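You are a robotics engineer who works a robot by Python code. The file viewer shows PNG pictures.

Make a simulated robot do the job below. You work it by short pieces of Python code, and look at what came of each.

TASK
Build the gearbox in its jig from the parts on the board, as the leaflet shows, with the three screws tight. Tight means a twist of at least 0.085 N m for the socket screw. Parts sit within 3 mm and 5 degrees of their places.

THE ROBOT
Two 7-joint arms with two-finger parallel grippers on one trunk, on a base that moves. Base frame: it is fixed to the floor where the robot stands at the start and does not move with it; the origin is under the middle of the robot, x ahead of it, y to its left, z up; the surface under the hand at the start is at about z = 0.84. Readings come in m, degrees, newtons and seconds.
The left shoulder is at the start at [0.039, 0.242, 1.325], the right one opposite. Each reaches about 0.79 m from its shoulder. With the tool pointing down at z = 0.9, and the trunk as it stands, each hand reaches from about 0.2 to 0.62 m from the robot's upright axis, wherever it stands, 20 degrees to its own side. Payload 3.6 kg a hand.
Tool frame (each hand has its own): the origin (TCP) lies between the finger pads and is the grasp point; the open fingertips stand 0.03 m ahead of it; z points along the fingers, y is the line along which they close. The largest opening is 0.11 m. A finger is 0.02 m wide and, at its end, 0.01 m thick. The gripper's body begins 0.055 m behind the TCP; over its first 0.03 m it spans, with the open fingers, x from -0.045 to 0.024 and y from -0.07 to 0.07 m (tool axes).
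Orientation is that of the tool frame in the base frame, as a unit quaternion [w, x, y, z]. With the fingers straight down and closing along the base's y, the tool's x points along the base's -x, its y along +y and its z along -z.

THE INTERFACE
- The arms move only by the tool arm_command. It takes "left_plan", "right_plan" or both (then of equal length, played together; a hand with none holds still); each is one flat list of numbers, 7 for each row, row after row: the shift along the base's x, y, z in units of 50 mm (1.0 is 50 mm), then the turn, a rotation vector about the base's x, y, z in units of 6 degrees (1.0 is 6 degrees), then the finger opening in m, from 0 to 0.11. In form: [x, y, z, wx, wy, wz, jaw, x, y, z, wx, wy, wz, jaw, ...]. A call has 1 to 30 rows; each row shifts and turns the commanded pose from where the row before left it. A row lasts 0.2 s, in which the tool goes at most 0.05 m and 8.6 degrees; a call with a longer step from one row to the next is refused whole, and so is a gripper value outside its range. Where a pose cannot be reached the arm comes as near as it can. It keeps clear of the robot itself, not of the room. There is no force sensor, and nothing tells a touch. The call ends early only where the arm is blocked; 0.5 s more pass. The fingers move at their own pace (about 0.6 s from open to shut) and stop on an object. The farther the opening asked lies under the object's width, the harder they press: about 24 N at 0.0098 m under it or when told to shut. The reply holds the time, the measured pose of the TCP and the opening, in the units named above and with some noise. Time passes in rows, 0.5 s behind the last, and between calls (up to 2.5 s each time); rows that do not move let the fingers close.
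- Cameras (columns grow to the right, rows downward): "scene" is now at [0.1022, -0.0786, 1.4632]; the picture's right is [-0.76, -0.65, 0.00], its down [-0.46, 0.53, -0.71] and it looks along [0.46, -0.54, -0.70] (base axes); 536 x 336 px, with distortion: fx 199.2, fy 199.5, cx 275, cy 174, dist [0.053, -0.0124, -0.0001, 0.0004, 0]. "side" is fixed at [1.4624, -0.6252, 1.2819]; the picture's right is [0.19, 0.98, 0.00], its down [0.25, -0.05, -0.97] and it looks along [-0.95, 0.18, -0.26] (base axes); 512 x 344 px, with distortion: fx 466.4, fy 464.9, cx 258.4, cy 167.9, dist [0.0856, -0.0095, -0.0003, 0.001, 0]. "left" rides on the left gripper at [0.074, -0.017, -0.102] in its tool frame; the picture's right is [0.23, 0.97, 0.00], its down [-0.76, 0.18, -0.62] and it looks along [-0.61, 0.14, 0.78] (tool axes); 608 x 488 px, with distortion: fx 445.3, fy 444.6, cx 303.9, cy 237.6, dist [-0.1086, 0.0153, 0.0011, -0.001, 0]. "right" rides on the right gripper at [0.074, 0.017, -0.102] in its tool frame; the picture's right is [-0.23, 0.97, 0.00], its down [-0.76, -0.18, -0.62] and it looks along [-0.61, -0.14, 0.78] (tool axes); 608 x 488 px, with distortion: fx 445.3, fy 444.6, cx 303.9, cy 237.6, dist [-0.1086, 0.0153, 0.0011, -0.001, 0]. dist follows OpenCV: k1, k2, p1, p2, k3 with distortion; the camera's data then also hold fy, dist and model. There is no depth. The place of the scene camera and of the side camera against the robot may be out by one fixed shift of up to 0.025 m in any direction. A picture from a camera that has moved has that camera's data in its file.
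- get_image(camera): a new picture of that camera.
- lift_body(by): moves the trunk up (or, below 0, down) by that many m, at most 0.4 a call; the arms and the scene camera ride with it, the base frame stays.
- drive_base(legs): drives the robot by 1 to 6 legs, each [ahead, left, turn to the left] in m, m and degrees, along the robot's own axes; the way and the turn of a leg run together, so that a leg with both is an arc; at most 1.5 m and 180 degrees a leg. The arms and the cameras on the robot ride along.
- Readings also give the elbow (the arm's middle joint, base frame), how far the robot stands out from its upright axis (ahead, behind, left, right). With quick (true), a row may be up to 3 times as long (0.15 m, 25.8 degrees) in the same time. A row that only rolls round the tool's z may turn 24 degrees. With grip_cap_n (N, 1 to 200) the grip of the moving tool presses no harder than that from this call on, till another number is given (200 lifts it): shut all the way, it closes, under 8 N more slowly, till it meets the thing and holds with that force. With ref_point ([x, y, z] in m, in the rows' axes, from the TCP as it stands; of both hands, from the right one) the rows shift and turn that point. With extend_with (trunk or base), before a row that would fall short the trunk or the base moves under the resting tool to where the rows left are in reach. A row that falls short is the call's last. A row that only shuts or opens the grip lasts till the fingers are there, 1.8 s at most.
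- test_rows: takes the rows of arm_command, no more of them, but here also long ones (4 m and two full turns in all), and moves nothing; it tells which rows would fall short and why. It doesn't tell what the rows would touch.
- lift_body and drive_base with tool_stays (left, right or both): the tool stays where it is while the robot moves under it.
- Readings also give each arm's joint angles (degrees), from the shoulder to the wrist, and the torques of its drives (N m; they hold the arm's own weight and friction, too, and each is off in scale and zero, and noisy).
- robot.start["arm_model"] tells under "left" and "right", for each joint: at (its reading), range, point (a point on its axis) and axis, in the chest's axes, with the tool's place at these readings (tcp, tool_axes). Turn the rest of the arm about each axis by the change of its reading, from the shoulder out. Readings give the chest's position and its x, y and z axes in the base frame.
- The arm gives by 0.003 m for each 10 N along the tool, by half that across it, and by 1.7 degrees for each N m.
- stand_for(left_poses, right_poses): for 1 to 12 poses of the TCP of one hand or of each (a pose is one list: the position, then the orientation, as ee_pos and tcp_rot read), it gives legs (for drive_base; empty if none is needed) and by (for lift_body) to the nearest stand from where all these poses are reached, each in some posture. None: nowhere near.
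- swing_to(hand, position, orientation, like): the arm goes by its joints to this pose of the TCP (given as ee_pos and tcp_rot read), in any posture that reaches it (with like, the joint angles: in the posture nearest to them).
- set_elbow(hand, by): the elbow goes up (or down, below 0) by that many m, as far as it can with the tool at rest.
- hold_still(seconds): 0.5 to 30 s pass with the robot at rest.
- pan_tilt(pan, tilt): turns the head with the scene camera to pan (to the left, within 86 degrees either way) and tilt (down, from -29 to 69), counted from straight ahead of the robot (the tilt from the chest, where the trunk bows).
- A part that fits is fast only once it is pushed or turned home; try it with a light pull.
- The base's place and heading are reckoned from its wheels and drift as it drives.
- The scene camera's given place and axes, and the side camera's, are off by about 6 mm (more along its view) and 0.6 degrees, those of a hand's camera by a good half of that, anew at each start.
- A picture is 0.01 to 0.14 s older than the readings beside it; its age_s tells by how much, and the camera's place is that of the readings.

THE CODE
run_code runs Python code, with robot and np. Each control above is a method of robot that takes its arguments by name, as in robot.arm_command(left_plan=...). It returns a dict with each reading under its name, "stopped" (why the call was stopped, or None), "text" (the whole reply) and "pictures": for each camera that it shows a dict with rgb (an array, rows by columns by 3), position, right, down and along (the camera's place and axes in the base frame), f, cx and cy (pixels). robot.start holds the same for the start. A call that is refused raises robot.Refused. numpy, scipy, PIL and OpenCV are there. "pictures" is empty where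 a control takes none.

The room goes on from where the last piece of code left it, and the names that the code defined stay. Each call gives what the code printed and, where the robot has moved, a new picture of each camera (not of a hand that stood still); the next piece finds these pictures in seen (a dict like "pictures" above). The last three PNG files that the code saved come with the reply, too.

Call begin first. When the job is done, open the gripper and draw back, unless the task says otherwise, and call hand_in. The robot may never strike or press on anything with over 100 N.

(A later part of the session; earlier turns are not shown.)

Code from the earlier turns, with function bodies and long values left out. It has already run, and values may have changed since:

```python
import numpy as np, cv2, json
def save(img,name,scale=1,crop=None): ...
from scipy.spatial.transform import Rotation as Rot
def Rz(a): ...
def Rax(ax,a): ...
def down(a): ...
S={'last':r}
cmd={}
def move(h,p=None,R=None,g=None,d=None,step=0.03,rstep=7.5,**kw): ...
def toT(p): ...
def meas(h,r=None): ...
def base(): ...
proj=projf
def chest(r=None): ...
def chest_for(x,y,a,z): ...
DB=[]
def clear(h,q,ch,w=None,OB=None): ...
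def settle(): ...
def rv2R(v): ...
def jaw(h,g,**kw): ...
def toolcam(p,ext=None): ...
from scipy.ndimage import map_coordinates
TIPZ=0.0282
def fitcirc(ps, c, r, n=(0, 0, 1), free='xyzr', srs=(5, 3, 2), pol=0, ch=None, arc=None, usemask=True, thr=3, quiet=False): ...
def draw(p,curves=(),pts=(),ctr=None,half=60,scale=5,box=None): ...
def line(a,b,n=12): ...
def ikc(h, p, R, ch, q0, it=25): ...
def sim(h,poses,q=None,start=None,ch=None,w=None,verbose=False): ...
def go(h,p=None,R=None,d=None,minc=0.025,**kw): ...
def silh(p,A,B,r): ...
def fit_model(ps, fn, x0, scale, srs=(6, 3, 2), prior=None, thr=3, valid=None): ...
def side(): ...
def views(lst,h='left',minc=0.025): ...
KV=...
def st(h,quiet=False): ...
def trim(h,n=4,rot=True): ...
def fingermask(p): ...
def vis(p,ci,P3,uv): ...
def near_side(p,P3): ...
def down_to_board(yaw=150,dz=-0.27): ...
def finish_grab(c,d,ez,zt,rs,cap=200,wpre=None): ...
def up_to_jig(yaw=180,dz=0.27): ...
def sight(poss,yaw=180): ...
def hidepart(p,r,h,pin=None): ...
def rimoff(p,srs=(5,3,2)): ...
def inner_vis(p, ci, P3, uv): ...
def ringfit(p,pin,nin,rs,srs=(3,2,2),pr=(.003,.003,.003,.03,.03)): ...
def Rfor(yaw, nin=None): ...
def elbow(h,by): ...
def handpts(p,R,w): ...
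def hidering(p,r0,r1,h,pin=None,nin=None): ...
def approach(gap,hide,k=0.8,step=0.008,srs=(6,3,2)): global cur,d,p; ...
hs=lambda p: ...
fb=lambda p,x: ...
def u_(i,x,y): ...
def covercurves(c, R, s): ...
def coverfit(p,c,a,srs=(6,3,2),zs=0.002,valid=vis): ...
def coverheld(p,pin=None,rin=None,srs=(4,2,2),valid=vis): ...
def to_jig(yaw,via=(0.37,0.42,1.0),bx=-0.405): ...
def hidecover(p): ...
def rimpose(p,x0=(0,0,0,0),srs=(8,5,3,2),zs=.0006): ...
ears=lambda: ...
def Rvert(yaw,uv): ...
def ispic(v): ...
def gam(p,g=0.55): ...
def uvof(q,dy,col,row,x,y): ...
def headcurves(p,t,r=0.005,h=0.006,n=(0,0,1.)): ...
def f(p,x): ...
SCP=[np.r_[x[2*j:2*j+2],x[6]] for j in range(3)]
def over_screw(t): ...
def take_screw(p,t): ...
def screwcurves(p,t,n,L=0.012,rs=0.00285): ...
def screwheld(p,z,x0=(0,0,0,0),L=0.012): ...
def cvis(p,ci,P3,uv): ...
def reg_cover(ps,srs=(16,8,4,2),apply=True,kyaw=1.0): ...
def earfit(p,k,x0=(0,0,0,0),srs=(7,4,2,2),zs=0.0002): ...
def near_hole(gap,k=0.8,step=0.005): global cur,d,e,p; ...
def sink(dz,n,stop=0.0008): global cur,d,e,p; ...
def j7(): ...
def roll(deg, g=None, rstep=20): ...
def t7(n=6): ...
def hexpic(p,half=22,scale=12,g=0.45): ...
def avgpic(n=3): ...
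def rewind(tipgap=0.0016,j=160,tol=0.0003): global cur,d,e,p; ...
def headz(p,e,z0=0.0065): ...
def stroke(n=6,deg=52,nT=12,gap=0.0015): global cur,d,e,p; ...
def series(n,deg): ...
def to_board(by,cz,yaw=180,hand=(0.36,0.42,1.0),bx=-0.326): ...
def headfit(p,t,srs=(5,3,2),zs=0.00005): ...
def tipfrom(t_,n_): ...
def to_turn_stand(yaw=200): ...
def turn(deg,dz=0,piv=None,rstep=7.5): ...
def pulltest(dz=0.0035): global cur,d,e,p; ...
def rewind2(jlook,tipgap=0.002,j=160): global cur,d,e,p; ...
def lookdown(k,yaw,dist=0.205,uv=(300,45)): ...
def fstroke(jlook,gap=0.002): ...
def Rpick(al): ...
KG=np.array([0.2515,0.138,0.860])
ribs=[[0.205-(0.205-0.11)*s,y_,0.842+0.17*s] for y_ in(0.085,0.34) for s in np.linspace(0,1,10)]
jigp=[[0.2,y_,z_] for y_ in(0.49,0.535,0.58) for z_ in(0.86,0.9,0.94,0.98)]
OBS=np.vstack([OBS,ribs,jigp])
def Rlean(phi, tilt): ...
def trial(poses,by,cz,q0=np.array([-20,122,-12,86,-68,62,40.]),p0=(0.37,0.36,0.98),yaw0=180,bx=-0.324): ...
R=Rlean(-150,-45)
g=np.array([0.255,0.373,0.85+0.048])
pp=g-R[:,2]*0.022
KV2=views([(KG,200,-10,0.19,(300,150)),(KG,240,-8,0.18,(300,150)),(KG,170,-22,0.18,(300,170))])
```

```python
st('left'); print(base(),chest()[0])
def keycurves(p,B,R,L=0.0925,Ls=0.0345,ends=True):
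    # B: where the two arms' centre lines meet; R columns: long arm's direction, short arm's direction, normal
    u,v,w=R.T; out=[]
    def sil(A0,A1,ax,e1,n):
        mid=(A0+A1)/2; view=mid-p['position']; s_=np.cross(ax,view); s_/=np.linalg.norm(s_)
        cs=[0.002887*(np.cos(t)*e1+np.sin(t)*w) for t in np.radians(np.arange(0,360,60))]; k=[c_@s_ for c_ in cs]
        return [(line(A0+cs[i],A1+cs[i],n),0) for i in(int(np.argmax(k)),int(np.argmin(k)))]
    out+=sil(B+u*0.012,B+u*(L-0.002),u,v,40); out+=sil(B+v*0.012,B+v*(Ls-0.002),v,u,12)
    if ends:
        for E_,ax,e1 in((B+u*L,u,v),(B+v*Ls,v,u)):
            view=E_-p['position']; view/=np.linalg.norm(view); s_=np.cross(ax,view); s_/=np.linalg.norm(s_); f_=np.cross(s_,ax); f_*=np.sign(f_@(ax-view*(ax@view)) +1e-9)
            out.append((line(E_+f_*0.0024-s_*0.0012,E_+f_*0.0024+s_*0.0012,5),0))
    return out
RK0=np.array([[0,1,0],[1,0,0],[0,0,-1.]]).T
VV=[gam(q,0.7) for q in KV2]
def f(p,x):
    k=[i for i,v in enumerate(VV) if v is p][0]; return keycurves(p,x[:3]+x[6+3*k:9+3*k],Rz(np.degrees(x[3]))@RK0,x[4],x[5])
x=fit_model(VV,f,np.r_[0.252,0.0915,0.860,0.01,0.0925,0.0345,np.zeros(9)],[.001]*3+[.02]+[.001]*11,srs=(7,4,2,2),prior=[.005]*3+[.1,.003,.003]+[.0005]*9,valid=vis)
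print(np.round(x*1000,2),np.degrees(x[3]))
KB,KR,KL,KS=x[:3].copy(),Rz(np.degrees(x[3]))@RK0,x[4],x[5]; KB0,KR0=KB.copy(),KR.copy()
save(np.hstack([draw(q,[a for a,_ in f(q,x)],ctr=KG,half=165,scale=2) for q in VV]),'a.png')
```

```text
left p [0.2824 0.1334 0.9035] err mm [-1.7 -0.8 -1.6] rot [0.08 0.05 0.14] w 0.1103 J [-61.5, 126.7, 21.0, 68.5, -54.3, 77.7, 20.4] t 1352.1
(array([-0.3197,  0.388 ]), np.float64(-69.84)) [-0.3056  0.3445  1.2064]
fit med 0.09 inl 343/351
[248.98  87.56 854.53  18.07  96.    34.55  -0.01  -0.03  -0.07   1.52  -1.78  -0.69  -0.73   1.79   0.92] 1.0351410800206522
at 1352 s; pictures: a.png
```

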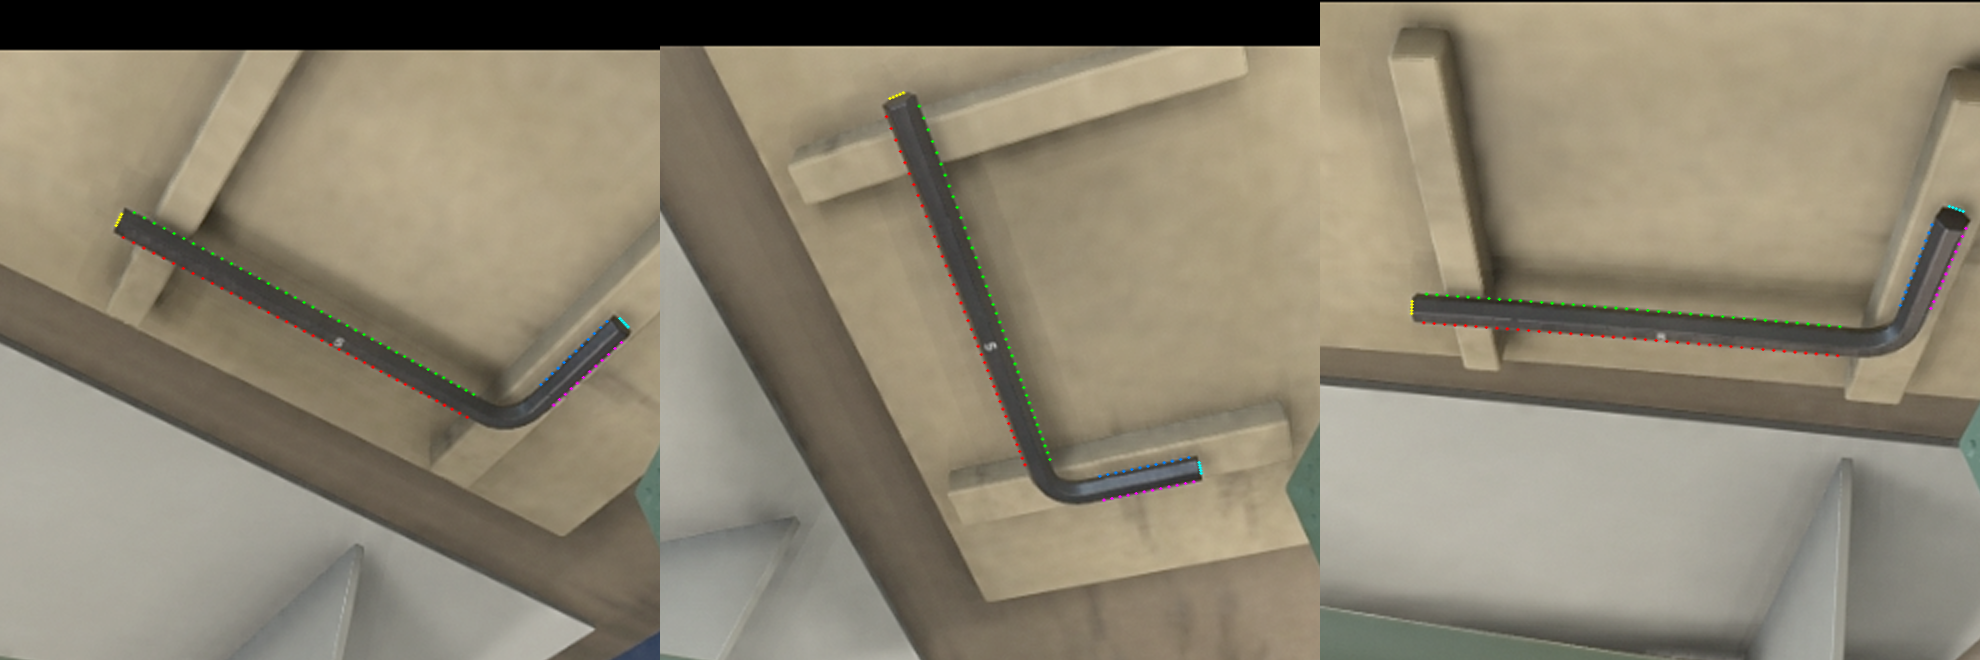

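```python
def keycurves(p,B,R,L=0.0925,Ls=0.0345,rc=0.002887,ends=True):
    u,v,w=R.T; out=[]
    def sil(A0,A1,ax,e1,n):
        mid=(A0+A1)/2; view=mid-p['position']; s_=np.cross(ax,view); s_/=np.linalg.norm(s_)
        cs=[rc*(np.cos(t)*e1+np.sin(t)*w) for t in np.radians(np.arange(0,360,60))]; k=[c_@s_ for c_ in cs]
        return [(line(A0+cs[i],A1+cs[i],n),0) for i in(int(np.argmax(k)),int(np.argmin(k)))]
    out+=sil(B+u*0.012,B+u*(L-0.002),u,v,40); out+=sil(B+v*0.012,B+v*(Ls-0.002),v,u,12)
    if ends:
        for E_,ax,e1 in((B+u*L,u,v),(B+v*Ls,v,u)):
            view=E_-p['position']; view/=np.linalg.norm(view); s_=np.cross(ax,view); s_/=np.linalg.norm(s_); f_=np.cross(s_,ax); f_*=np.sign(f_@(ax-view*(ax@view)) +1e-9)
            out.append((line(E_+f_*rc*0.85-s_*0.0011,E_+f_*rc*0.85+s_*0.0011,5),0))
    return out
def f(p,x):
    k=[i for i,v in enumerate(VV) if v is p][0]; return keycurves(p,x[:3]+x[7+3*k:10+3*k],Rz(np.degrees(x[3]))@RK0,x[4],x[5],x[6])
for VV in ([gam(q,0.7) for q in KV2],[gam(q,0.7) for q in KV2+KV[1:]]):
    n=len(VV); x=fit_model(VV,f,np.r_[0.252,0.0915,0.860,0.018,0.0925,0.0345,0.0028,np.zeros(3*n)],[.001]*3+[.02]+[.001]*(3+3*n),srs=(7,4,2,2),prior=[.005]*3+[.1,.003,.003,.003]+[.0003]*(3*n),valid=vis)
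    print(np.round(x*1000,2),np.degrees(x[3]))
KB,KR,KL,KS,KC=x[:3].copy(),Rz(np.degrees(x[3]))@RK0,x[4],x[5],x[6]; KB0,KR0=KB.copy(),KR.copy()
q=VV[2]; save(np.hstack([draw(gam(KV2[2],0.45),[a for a,_ in f(q,x)],ctr=KB+KR[:,1]*0.02,half=45,scale=9),draw(gam(KV2[1],0.45),[a for a,_ in f(VV[1],x)],ctr=KB+KR[:,0]*0.085,half=45,scale=9)]),'a.png')
```

```text
fit med 0.10 inl 347/351
[251.69  90.41 858.52  18.11  93.27  33.55   2.79  -0.03   0.1    0.24  -0.31  -0.53  -0.49   0.39   0.23   0.09] 1.0374406328474277
fit med 0.13 inl 677/690
[252.26  91.08 859.33  15.86  92.62  33.31   2.78  -0.08   0.16   0.43  -0.8   -0.21  -0.34   0.57  -0.1   -0.02   0.32   0.27   0.05   0.06  -0.24
  -0.24  -1.19   0.12   0.16] 0.9089674390934849
at 1352 s; pictures: a.png
```

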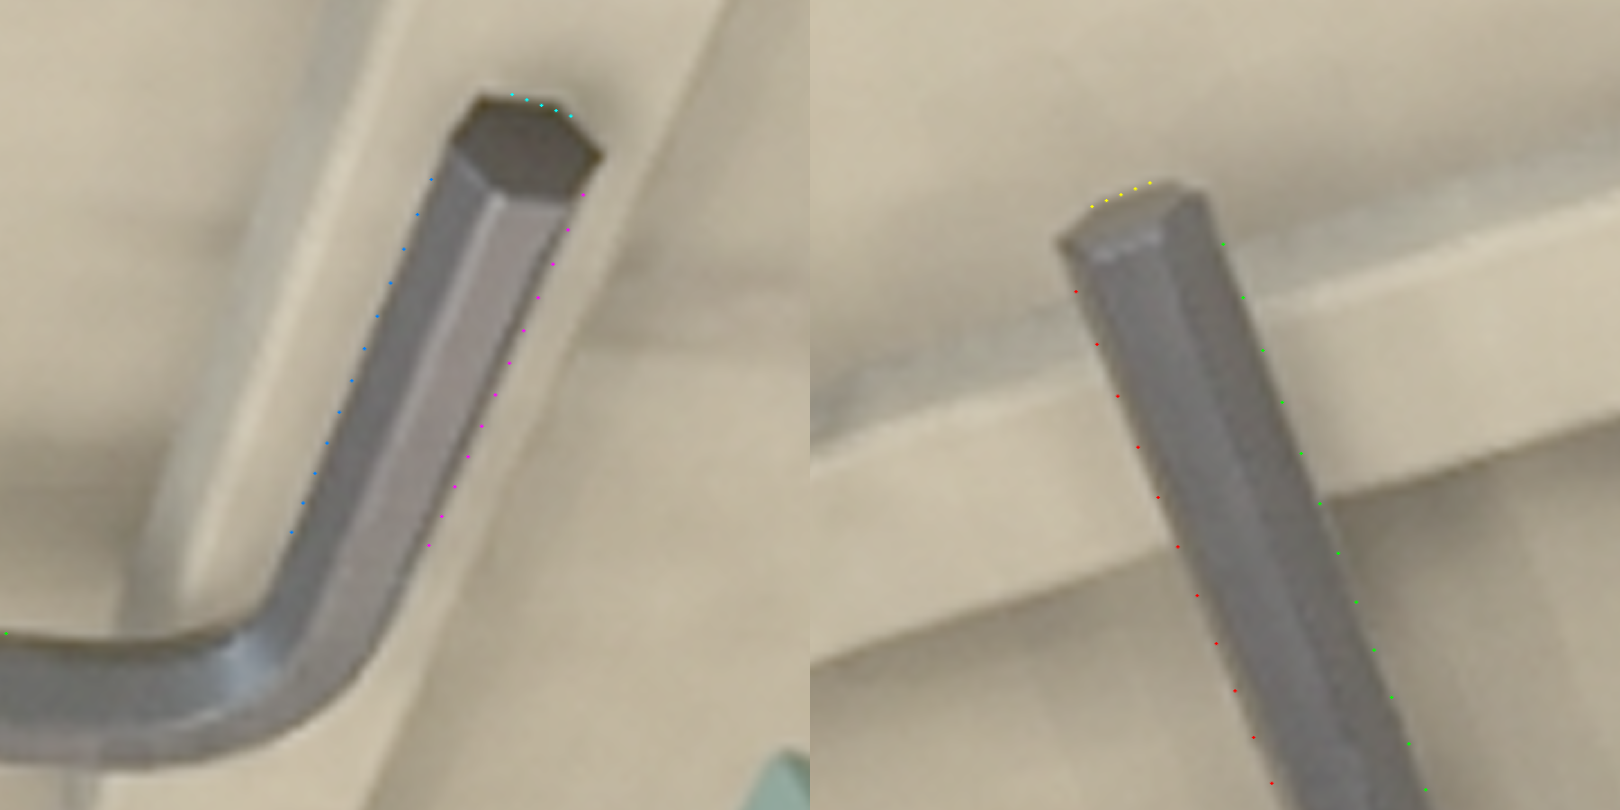

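```python
def keyfit(p,B,R,free='xya',srs=(6,3,2),valid=vis,pri=None):
    q=gam(p,0.7); q['fm']=fingermask(p)
    pr=[.004 if 'x' in free else 1e-5,.004 if 'y' in free else 1e-5,.002 if 'z' in free else 1e-5]+[.2 if k in free else 1e-4 for k in 'bca']
    f=lambda p,y:keycurves(p,B+y[:3],rv2R(y[3:])@R,KL,KS,KC)
    y=fit_model([q],f,np.zeros(6),[.001]*3+[.02]*3,srs=srs,prior=pri or pr,valid=valid); print('key shift',np.round(y[:3]*1000,2),'rot',np.round(np.degrees(y[3:]),2))
    return B+y[:3],rv2R(y[3:])@R,[a for a,_ in f(q,y)]
SG=0.047; G=KB+KR[:,0]*SG; YK=271
move('left',d=[0.02,0,0.04]); go('left',[0.30,0.15,0.95],down(235),g=0.03)
go('left',np.r_[G[0]+0.01,G[1],0.925],down(YK),minc=0.015); st('left')
go('left',np.r_[G[:2],0.902],down(YK),minc=0.015,g=0.016); settle(); st('left'); p=avgpic(2)
B1,R1,cur=keyfit(p,KB,KR); d=B1+R1[:,0]*SG-p['tool'][0]; print('grip - tcp',d*1000)
save(draw(gam(p,0.7),cur,ctr=G,half=150,scale=3),'a.png')
```

```text
left p [0.2596 0.1349 0.9241] err mm [-1.9 -3.1 -0.9] rot [0.11 0.01 0.32] w 0.0305 J [-40.7, 139.1, -3.4, 97.1, -54.2, 39.8, 154.1] t 1356.8
left p [0.251  0.1378 0.902 ] err mm [-0.5 -0.3  0. ] rot [0.11 0.01 0.32] w 0.0165 J [-44.5, 140.0, -2.6, 97.8, -54.0, 35.4, 157.3] t 1358.0
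fit med 0.19 inl 81/85
key shift [0.89 0.52 0.  ] rot [-0.   -0.    0.37]
grip - tcp [  1.1504   0.741  -42.2952]
at 1358 s; pictures: scene, left, side, a.png
```

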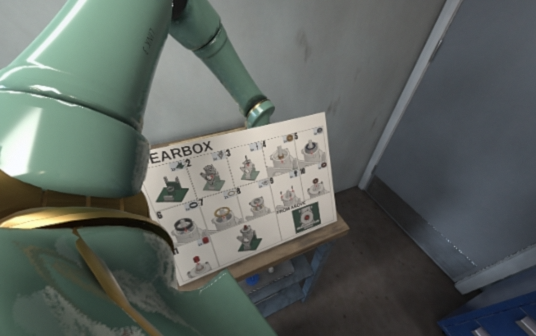

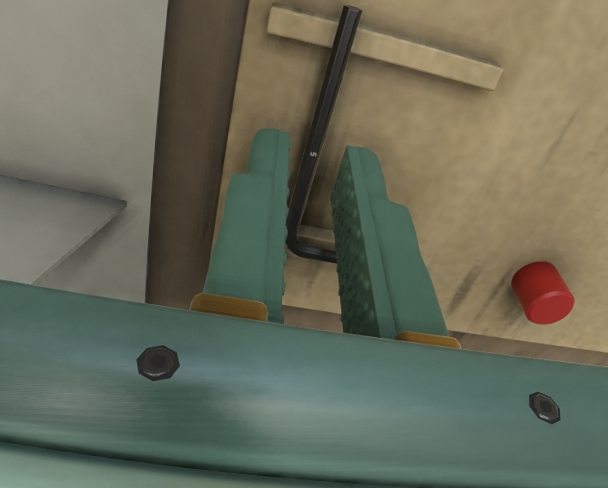

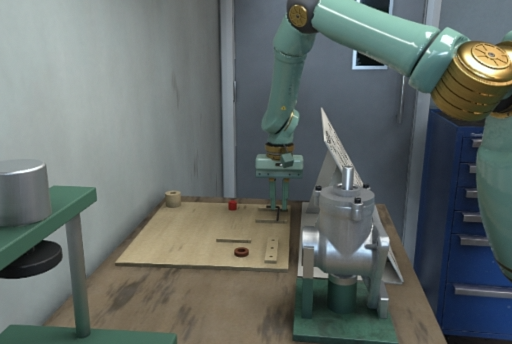

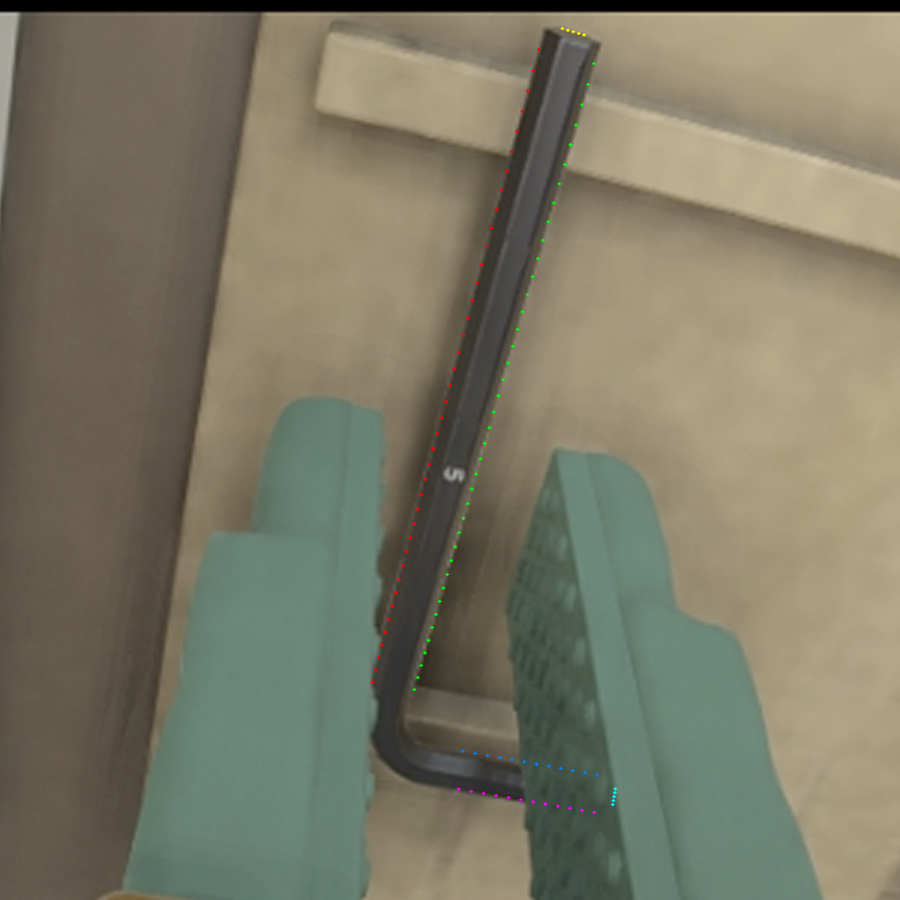

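```python
move('left',d=[d[0]*0.8,d[1]*0.5,d[2]+0.0217],step=0.005,g=0.012); settle(); st('left'); p=avgpic(2); B1,R1,cur=keyfit(p,B1,R1); print((B1+R1[:,0]*SG-p['tool'][0])*1000)
KPICK=(cmd['left'][0].copy(),cmd['left'][1].copy())
jaw('left',0.0,grip_cap_n=200); settle(); st('left'); p1=avgpic(2); B1,R1,cur=keyfit(p1,B1,R1)
t,R=p1['tool']; KBT,KRT=R.T@(B1-t),R.T@R1; print(KBT*1000,KRT)
move('left',d=[0,0,0.008],step=0.003); move('left',d=[0.005,0,0.025],step=0.01); settle(); st('left'); p2=avgpic(2)
def keydraw(p,B=None,R=None,box=(180,0,480,330),scale=2.5):
    B=KBT if B is None else B; R=KRT if R is None else R; tc=gam(toolcam(p),0.6); return draw(tc,[a for a,_ in keycurves(tc,B,R,KL,KS,KC)],box=box,scale=scale)
save(np.hstack([keydraw(p1),keydraw(p2)]),'a.png')
```

```text
left p [0.2513 0.1365 0.882 ] err mm [-1.1 -1.9  0.6] rot [0.11 0.01 0.32] w 0.0121 J [-48.7, 139.8, -1.3, 95.9, -53.5, 33.2, 157.9] t 1359.8
fit med 0.16 inl 64/68
key shift [-0.59 -0.23  0.  ] rot [ 0.   -0.    0.07]
[  0.2567   2.1199 -22.3103]
left p [0.2507 0.1371 0.881 ] err mm [-1.8 -1.4 -0.4] rot [0.11 0.01 0.32] w 0.0049 J [-48.7, 139.9, -1.4, 96.1, -53.5, 33.1, 158.0] t 1360.9
fit med 0.14 inl 41/41
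key shift [-1.28 -0.6  -0.  ] rot [-0.    0.   -0.09]
[-46.4114  -0.1467  21.1841] [[ 1.     -0.0009 -0.0024]
 [ 0.0009  1.      0.0011]
 [ 0.0024 -0.0011  1.    ]]
left p [0.2573 0.1372 0.9142] err mm [-0.1 -1.3 -0.2] rot [0.23 0.03 0.32] w 0.0049 J [-42.4, 139.6, -3.4, 97.2, -53.3, 37.9, 154.7] t 1363.5
at 1364 s; pictures: scene, left, side, a.png
```

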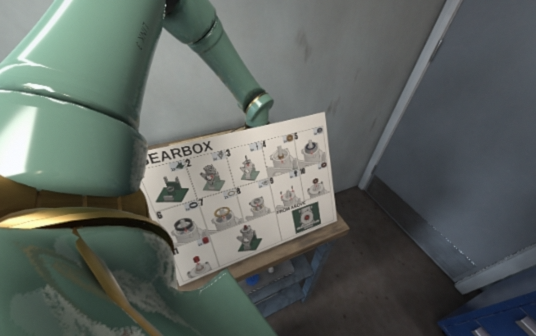

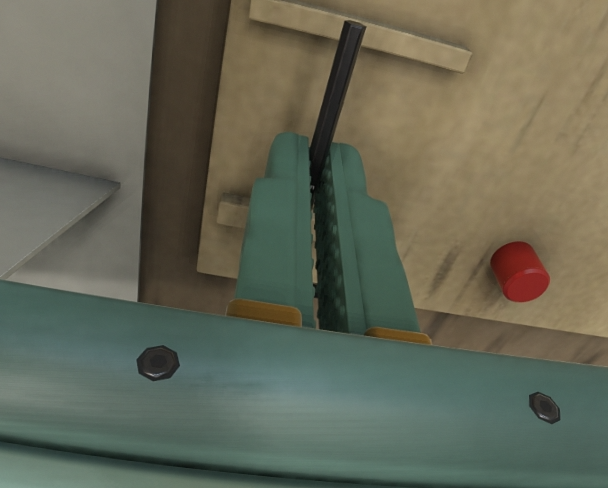

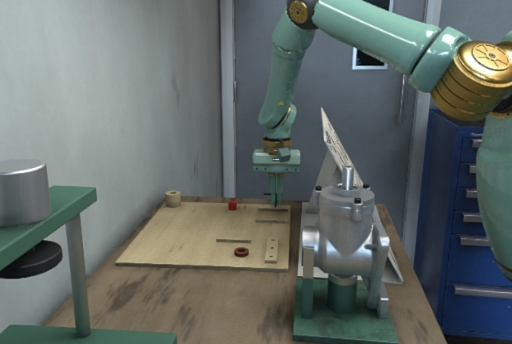

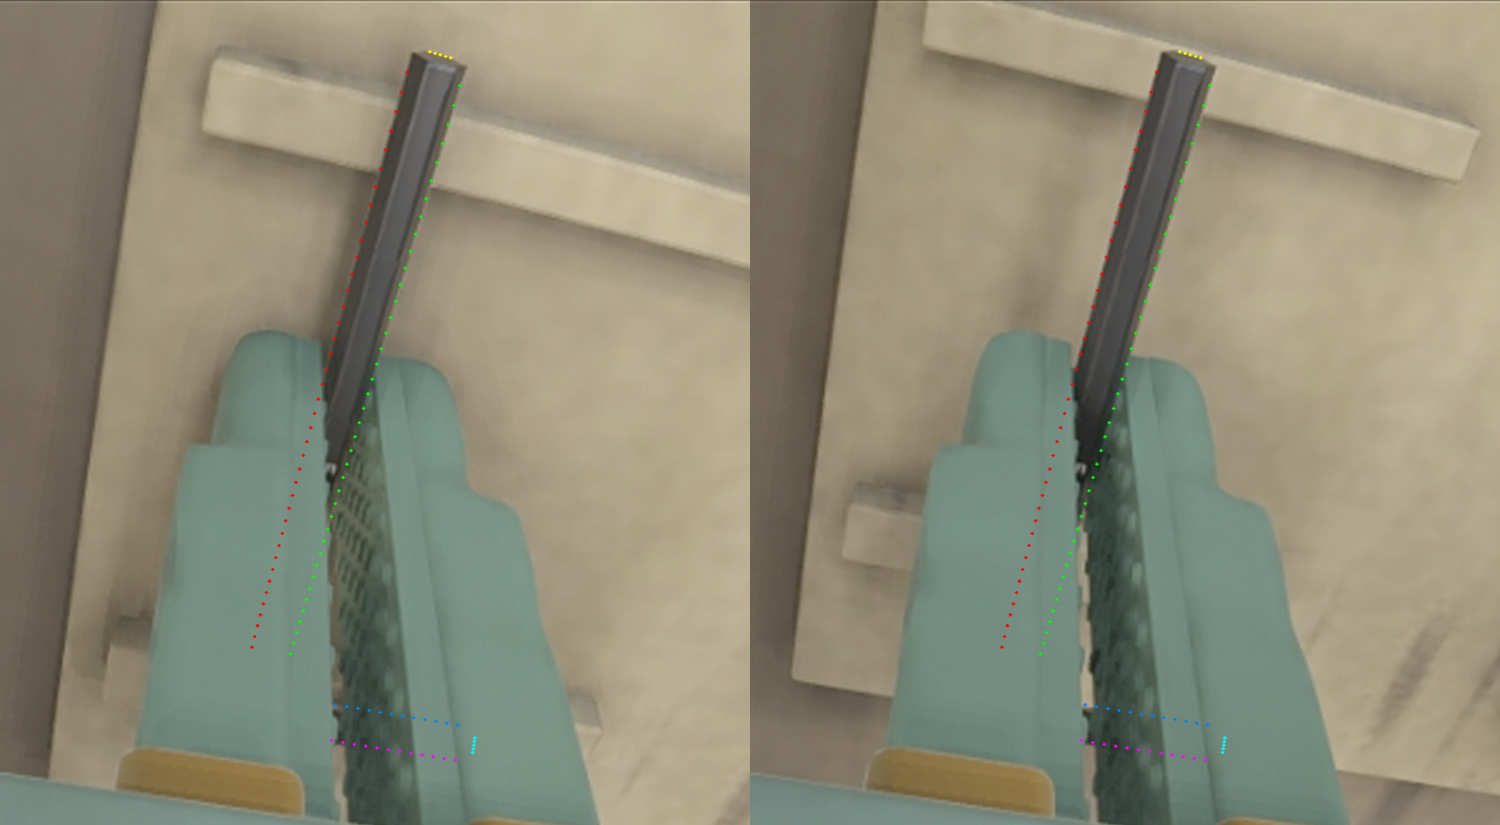

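```python
def armclear(): return clear('left',np.array(S['last']['left_joint angles']),chest())
def careful(p,R,dmax=0.04,amax=12,minc=0.025,quiet=False):
    p=np.array(p,float); p0,Ra=cmd['left']; rv=Rot.from_matrix(R@Ra.T).as_rotvec(); n=max(1,int(np.ceil(max(np.linalg.norm(p-p0)/dmax,np.degrees(np.linalg.norm(rv))/amax))))
    for k in range(1,n+1):
        go('left',p0+(p-p0)*k/n,rv2R(rv*k/n)@Ra,minc=minc); c=armclear()
        if not quiet or k==n: print('  ',np.round(S['last']['left_joint angles']).astype(int),'elbow',np.round(toT(S['last']['left_elbow']),2),'clear %.3f'%c)
        if c<minc: raise RuntimeError('near')
go('left',[0.30,0.16,0.95],down(271),minc=0.015); go('left',[0.37,0.22,0.98],down(185)); go('left',[0.37,0.25,0.98],down(90)); st('left')
PV_=np.array([0,0,0.0212]); TT=50; RP=Rlean(-90,TT); BC=np.array([0.360,0.294,0.8585+0.0025]); LB=0.0464
pivot=lambda psi:BC+LB*np.array([0,-np.cos(np.radians(psi)),np.sin(np.radians(psi))])
pp=pivot(TT)-RP@PV_
print(sim('left',[(pp+[0,0,0.04],RP),(pp,RP),(pivot(4)-RP@PV_,RP)],verbose=True))
careful(pp+[0,0,0.04],RP); st('left')
```

```text
left p [0.3676 0.2467 0.9786] err mm [-2.4 -3.3 -1.4] rot [ 0.03 -0.23 -0.07] w 0.0049 J [-10.1, 114.1, -16.4, 88.6, -80.7, 68.2, -48.5] t 1370.1
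   [  69.  110.  -99.   94.  -20.   37. -106.] [0.19 0.59 1.24] True 0.081
   [  74.  106. -109.   90.  -12.   35. -115.] [0.2  0.57 1.22] True 0.066
   [  78.  100. -117.   87.   -3.   33. -123.] [0.21 0.55 1.2 ] True 0.055
(True, 0.055, array([  78.,  100., -117.,   87.,   -3.,   33., -123.]), 30)
   [  7 110 -31  92 -76  59 -50] elbow [0.22 0.49 1.3 ] clear 0.096
   [ 21 110 -48  94 -65  48 -57] elbow [0.21 0.52 1.29] clear 0.100
   [ 34 110 -63  96 -51  39 -69] elbow [0.2  0.54 1.29] clear 0.102
   [ 50 110 -80  95 -34  36 -87] elbow [0.19 0.56 1.26] clear 0.097
   [  66  110  -97   94  -19   36 -106] elbow [0.19 0.58 1.24] clear 0.082
left p [0.3606 0.2777 0.9503] err mm [ 0.6 -2.7  0.1] rot [ 0.22  0.03 -0.05] w 0.0049 J [66.3, 109.8, -97.0, 94.2, -18.6, 36.5, -106.3] t 1375.0
at 1375 s; pictures: scene, left, side
```

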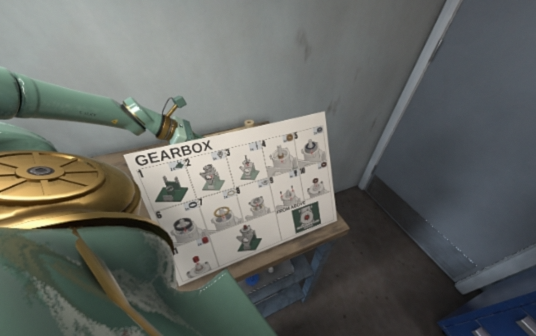

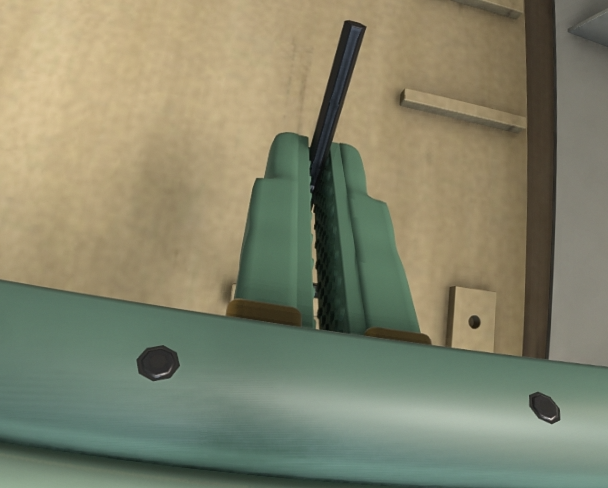

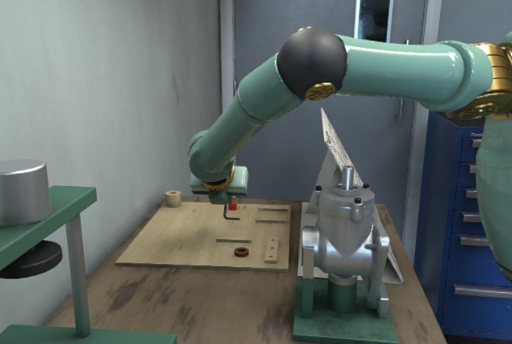

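```python
trim('left',2,rot=False)
def keyin(th,ds=0,dn=0,rho=0):
    R=Rax([0,1,0],-th)@Rax([1,0,0],rho)@KRT; return PV_+Rax([0,1,0],-th)@(KBT-PV_+[ds,0,dn]),R
def keyheld(p,th0,free=(1,0,0),srs=(10,5,3,2)):
    tc=gam(toolcam(p),0.7); tc['fm']=fingermask(p)
    f=lambda q,y:[keycurves(q,*keyin(y[0],y[1],y[2]),KL,KS,KC)[i] for i in(0,1,4)]
    best=None
    for th in np.arange(th0-12,th0+12.1,1.0):
        uv=proj(tc,keyin(th)[0]+keyin(th)[1][:,0]*(KL+np.array([[-0.002],[0.006]]))); g=[map_coordinates(tc['rgb'].mean(2),[[v],[u]],order=1)[0] for u,v in uv]
        if best is None or g[1]-g[0]>best[0]: best=(g[1]-g[0],th)
    y=fit_model([tc],f,[best[1],0,0],[1,.001,.001],srs=srs,prior=[30,.003 if free[1] else 1e-6,.003 if free[2] else 1e-6],valid=vis); print('theta %.1f'%y[0],np.round(y[1:]*1000,2),'w',p['w'])
    return y,draw(tc,[a for a,_ in f(tc,y)],box=(250,0,400,200),scale=3)
careful(pp+[0,0,0.004],RP,dmax=0.02); settle(); st('left'); s0=side()
move('left',pp,step=0.002)
for psi in (46,42,38): move('left',pivot(psi)-RP@PV_,step=0.002)
settle(); st('left'); p=avgpic(2); y,a=keyheld(p,12); s1=side()
save(np.hstack([a,draw(s0,[],ctr=BC+[0,0,0.02],half=30,scale=10),draw(s1,[],ctr=BC+[0,0,0.02],half=30,scale=10)]),'a.png')
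```

```text
trim [-0.9 -3.  -0.6] [ 0. -0. -0.] 2
   [  69  108 -102   92  -16   36 -110] elbow [0.19 0.58 1.23] clear 0.076
   [  71  106 -106   90  -12   36 -114] elbow [0.2  0.57 1.22] clear 0.069
left p [0.3619 0.2815 0.9141] err mm [ 1.9  1.1 -0.1] rot [ 0.33 -0.01 -0.16] w 0.0049 J [71.3, 106.3, -106.2, 90.4, -12.4, 36.0, -114.5] t 1376.9
left p [0.3589 0.2751 0.9055] err mm [-1.1  1.4  2.3] rot [ 0.31  0.2  -0.26] w 0.0041 J [72.4, 104.5, -108.2, 89.6, -10.3, 34.7, -115.9] t 1379.9
fit med 0.24 inl 33/38
theta 4.0 [0. 0.] w 0.0041
at 1380 s; pictures: scene, left, side, a.png
```

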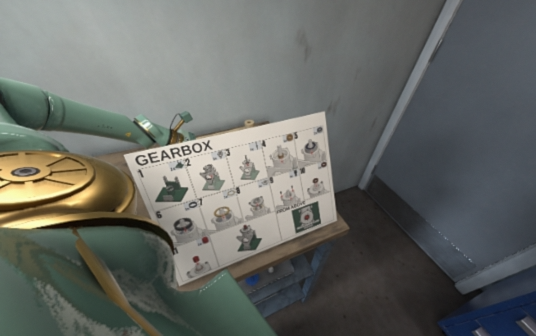

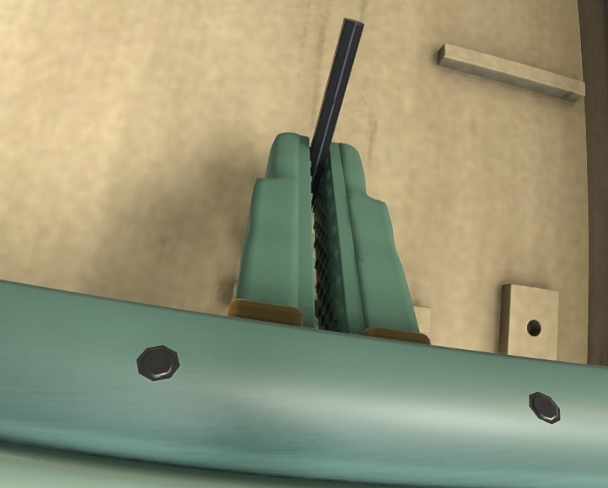

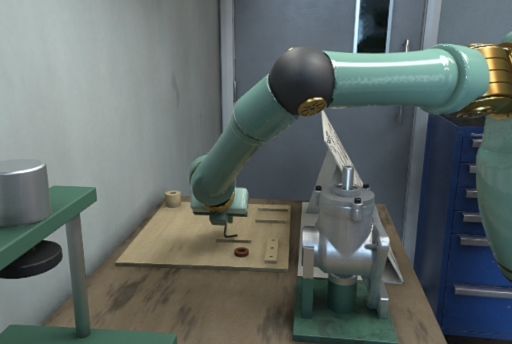

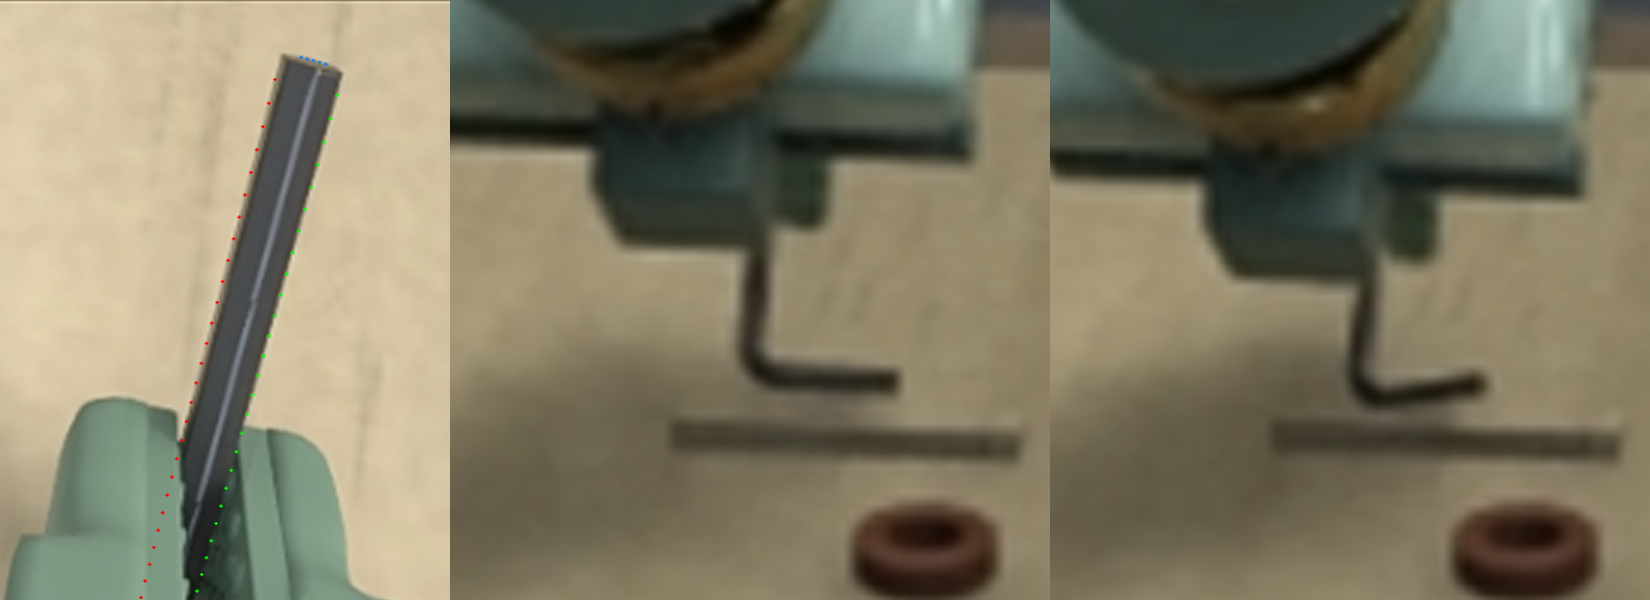

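```python
RHO=-30
def keyin(th,ds=0,dn=0):
    R=Rax([0,1,0],-th)@Rax([1,0,0],RHO)@KRT; return PV_+Rax([0,1,0],-th)@(KBT-PV_+[ds,0,dn]),R
IM=[];SS=[]
for tg in ((34,30,26),(22,18,14)):
    for psi in tg: move('left',pivot(psi)-RP@PV_,step=0.002)
    settle(); st('left'); p=avgpic(2); y,a=keyheld(p,TT-psi-6); IM.append(a); SS.append(draw(side(),[],ctr=BC+[0,0,0.015],half=30,scale=10)); print('pivot z',(meas('left')[0]+RP@PV_)[2],armclear())
save(np.hstack([IM[0],SS[0],IM[1],SS[1]]),'a.png')
```

```text
left p [0.3607 0.2699 0.898 ] err mm [0.7 1.4 3. ] rot [ 0.06  0.12 -0.11] w 0.0041 J [73.5, 103.0, -109.9, 88.4, -8.3, 34.5, -117.4] t 1382.7
fit med 0.14 inl 35/40
theta 14.8 [ 0. -0.] w 0.0041
pivot z 0.8843729026746454 0.06113017155199012
left p [0.361  0.2645 0.8883] err mm [ 1.  -0.8  2.4] rot [ 0.06  0.12 -0.11] w 0.0041 J [74.6, 101.5, -112.2, 87.4, -5.8, 34.0, -119.5] t 1385.4
fit med 0.18 inl 35/36
theta 26.4 [ 0. -0.] w 0.0041
pivot z 0.8746729026746454 0.058182790572632356
at 1385 s; pictures: scene, left, side
```

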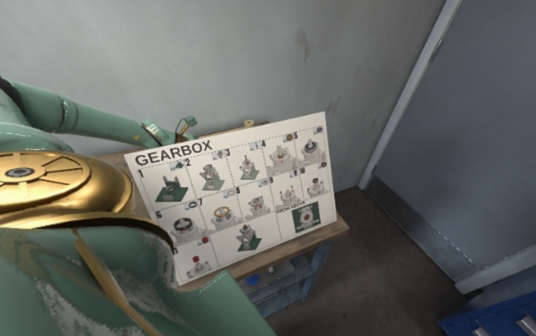

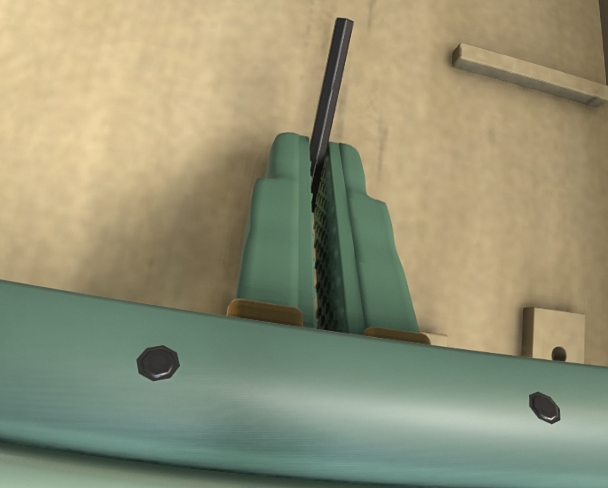

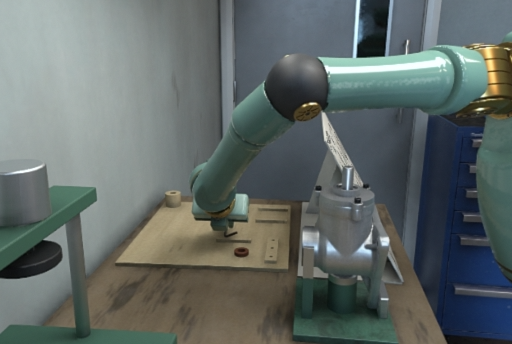

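```python
for psi in (10,6,3): move('left',pivot(psi)-RP@PV_,step=0.002)
settle(); st('left'); p=avgpic(2); y,a=keyheld(p,38); s1=side(); print('pivot z',(meas('left')[0]+RP@PV_)[2],armclear())
move('left',d=[0,0,0.01],step=0.004); move('left',d=[0,0,0.06],step=0.015); settle(); st('left'); p=avgpic(2); y,b=keyheld(p,40); s2=side()
t,R=p['tool']; B_,R_=keyin(y[0]); cv=[line(t+R@B_,t+R@(B_+R_[:,0]*KL)),line(t+R@B_,t+R@(B_+R_[:,1]*KS))]
save(np.hstack([a,draw(s1,[],ctr=BC+[0,0,0.015],half=30,scale=10),draw(s2,cv,ctr=t,half=30,scale=10)]),'a.png')
```

```text
left p [0.3595 0.2638 0.8785] err mm [-0.5 -0.1  1.4] rot [ 0.05  0.22 -0.16] w 0.0041 J [75.7, 100.2, -114.6, 86.2, -3.1, 33.9, -122.2] t 1388.0
fit med 0.13 inl 35/35
theta 37.3 [-0. -0.] w 0.0041
pivot z 0.8648729026746453 0.05580374899035623
left p [0.362  0.2666 0.9472] err mm [2.  2.7 0.1] rot [-0.07  0.31 -0.2 ] w 0.0041 J [66.3, 108.3, -96.6, 93.8, -18.7, 35.4, -105.0] t 1390.6
fit med 0.21 inl 36/36
theta 37.4 [-0. -0.] w 0.0041
at 1391 s; pictures: scene, left, side, a.png
```

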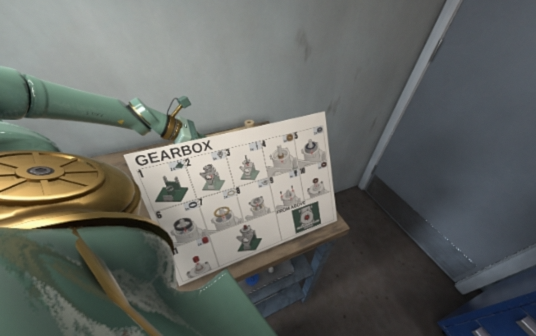

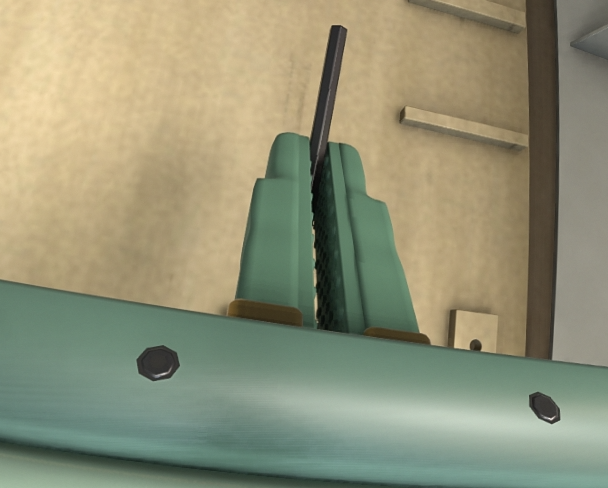

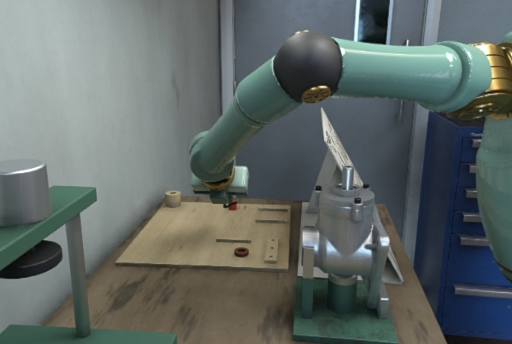

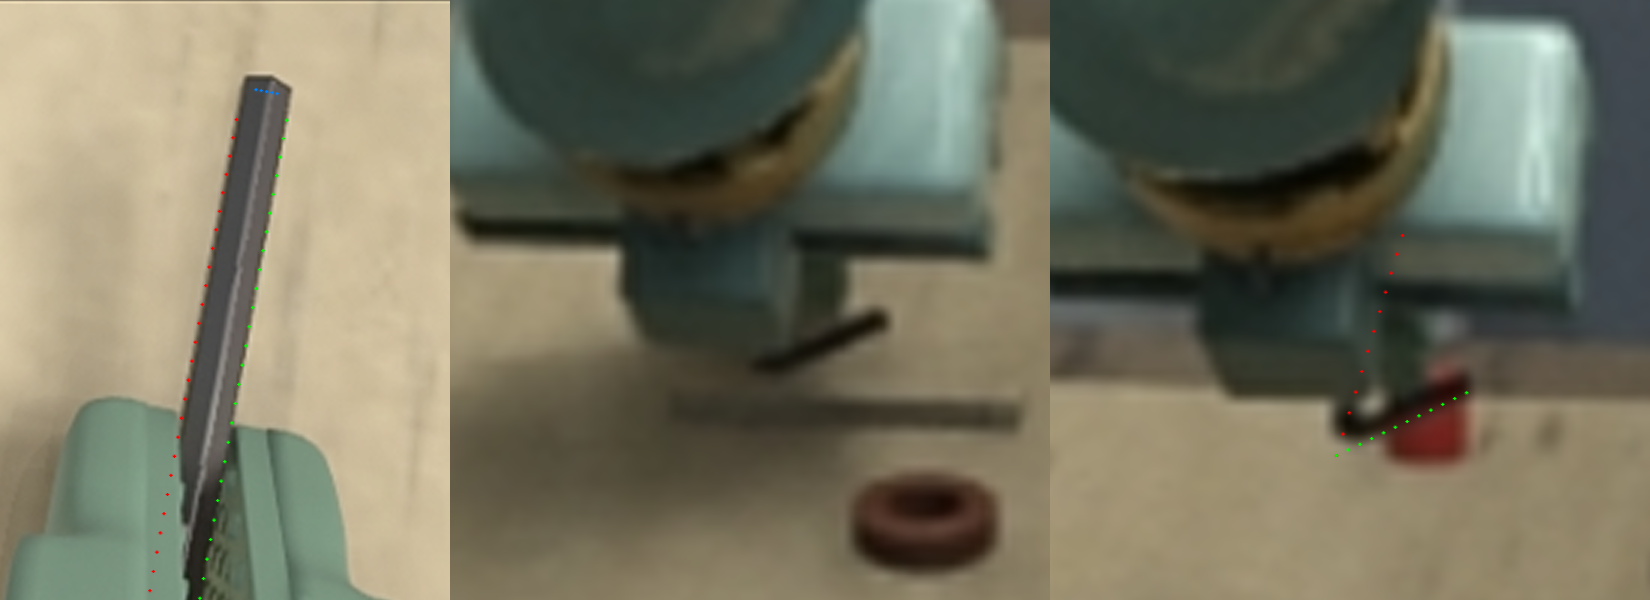

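```python
TH=42.0
careful([0.37,0.27,1.0],down(90),quiet=True); careful([0.37,0.33,1.01],down(205),amax=30,quiet=True)
PHI=-155; RF=Rlean(PHI,-(90-TH)); HOLE=np.r_[SCP[0][:2],0.8557]
tipT=lambda: keyin(TH)[0]+keyin(TH)[1][:,0]*KL
pp=HOLE-RF@tipT()
print(sim('left',[(pp+[0.03,0,0.05],RF),(pp,RF)],verbose=True),RF@keyin(TH)[1])
careful(pp+[0.035,0,0.055],RF); settle(); st('left'); p=avgpic(2); s2=side()
t,R=p['tool']; B_,R_=keyin(TH); cv=[line(t+R@B_,t+R@(B_+R_[:,0]*KL)),line(t+R@B_,t+R@(B_+R_[:,1]*KS))]
save(draw(s2,cv,ctr=t+R@PV_,half=45,scale=9),'a.png')
```

```text
[  2 115 -26  91 -82  71 -52] elbow [0.21 0.48 1.32] clear 0.107
   [  8 124 -44  95 -66  61  54] elbow [0.19 0.49 1.36] clear 0.134
   [ 21. 107. -66.  75. -47. 102.   5.] [0.21 0.52 1.27] True 0.086
   [ 21. 104. -71.  80. -41.  90.   7.] [0.22 0.52 1.25] True 0.063
(True, 0.063, array([ 21., 104., -71.,  80., -41.,  90.,   7.]), 27) [[-0.0006  0.8198 -0.5726]
 [-0.0024 -0.5726 -0.8198]
 [-1.      0.0009  0.0024]]
   [ 14 120 -50  90 -59  70  41] elbow [0.19 0.51 1.34] clear 0.126
   [ 18 116 -55  85 -53  80  28] elbow [0.2  0.52 1.32] clear 0.116
   [ 20 112 -61  80 -49  91  16] elbow [0.2  0.52 1.3 ] clear 0.102
   [ 20 107 -65  73 -47 104   4] elbow [0.22 0.52 1.27] clear 0.085
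left p [0.3059 0.3812 0.9709] err mm [ 1.7  1.3 -0.2] rot [-0.11  0.34  0.25] w 0.0041 J [19.5, 106.8, -65.3, 73.3, -46.9, 103.6, 3.7] t 1403.8
at 1404 s; pictures: scene, left, side, a.png
```

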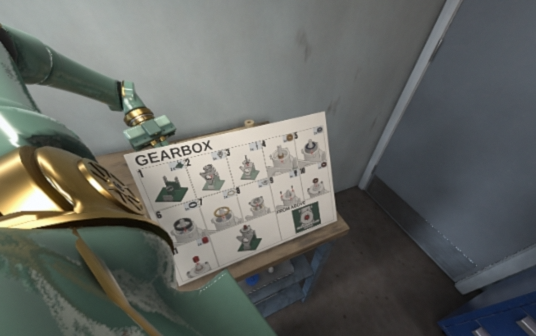

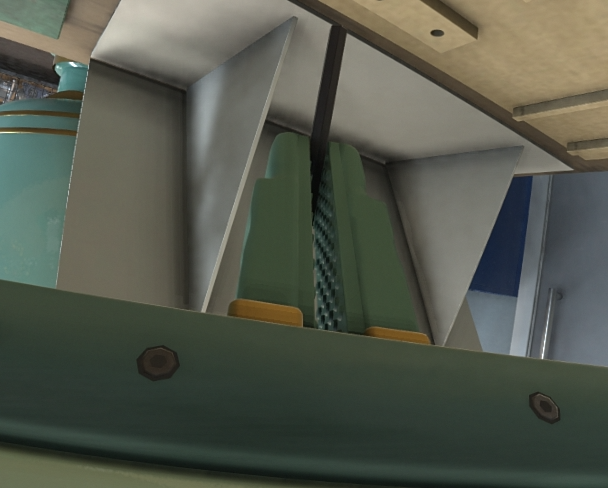

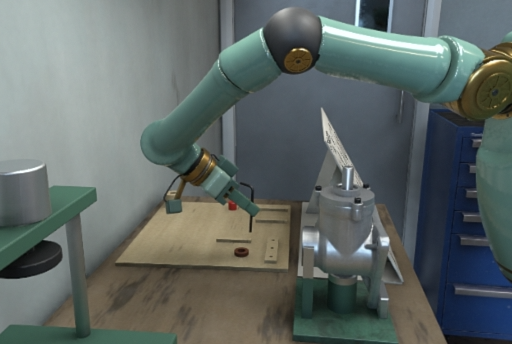

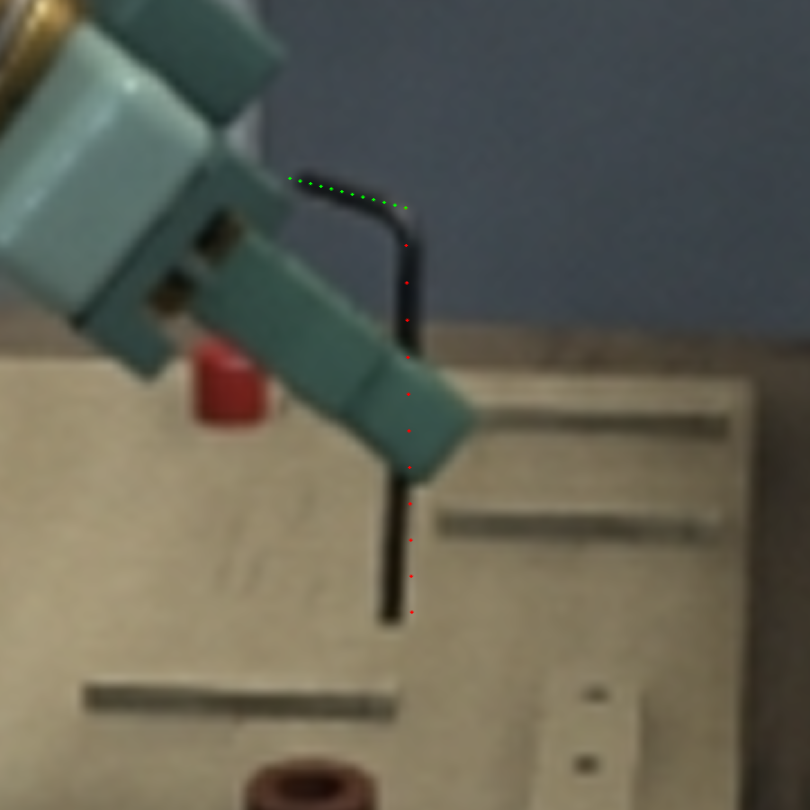

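```python
ph=[q for q in DB if q['w']<0.005 and abs(q['cmd'][0][2]-0.9471)<0.002][-1]; tc=gam(toolcam(ph),0.7); tc['fm']=fingermask(ph)
sv=dict(s2); sv['h']='side'; t,R=p['tool']
def f(q,y):
    B_,R_=keyin(y[0],y[1],y[2])
    if q is tc: return [keycurves(q,B_,R_,KL,KS,KC)[i] for i in(0,1,4)]
    Bw,Rw=t+R@B_+y[3:6],R@R_; u=Rw[:,0]
    return [(L_,0) for L_ in silh(q,Bw+u*0.010,Bw+u*0.028,0.0027)+silh(q,Bw+u*0.064,Bw+u*0.090,0.0027)]
y=fit_model([tc,sv],f,[38,0.001,0,0,0,0],[1]+[.001]*5,srs=(6,3,2),prior=[30,.003,.002,.001,.001,.001],valid=lambda q,ci,P3,uv:vis(q,ci,P3,uv) if q is tc else np.ones(len(uv),bool)); print(y[0],np.round(y[1:]*1000,2))
KIN=keyin(*y[:3]); TH=y[0]; TIPK=KIN[0]+KIN[1][:,0]*KL; print('tip in tool',TIPK*1000)
ph2=[q for q in DB if 0.02<q['w']<0.025 and abs(q['cmd'][0][1]-0.2914)<0.002 and q['cmd'][0][2]<0.905][-1]
for hc in (SCP[0],SCP[1]):
    for z in (0.8547,0.8557,0.8567):
        fitcirc([gam(ph2)],np.r_[hc[0]+0.001,hc[1]-0.001,z],0.0034,free='xyr',srs=(5,3,2))
save(np.hstack([draw(tc,[a for a,_ in f(tc,y)],box=(280,0,380,120),scale=6),draw(sv,[a for a,_ in f(sv,y)],ctr=t+R@PV_,half=40,scale=9)]),'a.png')
```

```text
fit med 0.15 inl 91/91
38.056424564507495 [ 1.61 -0.6   0.87 -0.03  0.04]
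tip in tool [37.9341  0.0329 50.309 ]
c [260.43 378.56 854.7 ] r 2.21 n  med 0.25 inl 12/16
c [256.63 374.23 855.7 ] r 1.80 n  med 0.27 inl 37/50
c [257.12 373.76 856.7 ] r 1.79 n  med 0.28 inl 36/46
c [258.12 333.14 854.7 ] r 3.56 n  med 0.08 inl 72/72
c [256.87 332.38 855.7 ] r 1.84 n  med 0.36 inl 38/47
c [257.36 332.24 856.7 ] r 1.84 n  med 0.37 inl 38/47
at 1404 s; pictures: a.png
```

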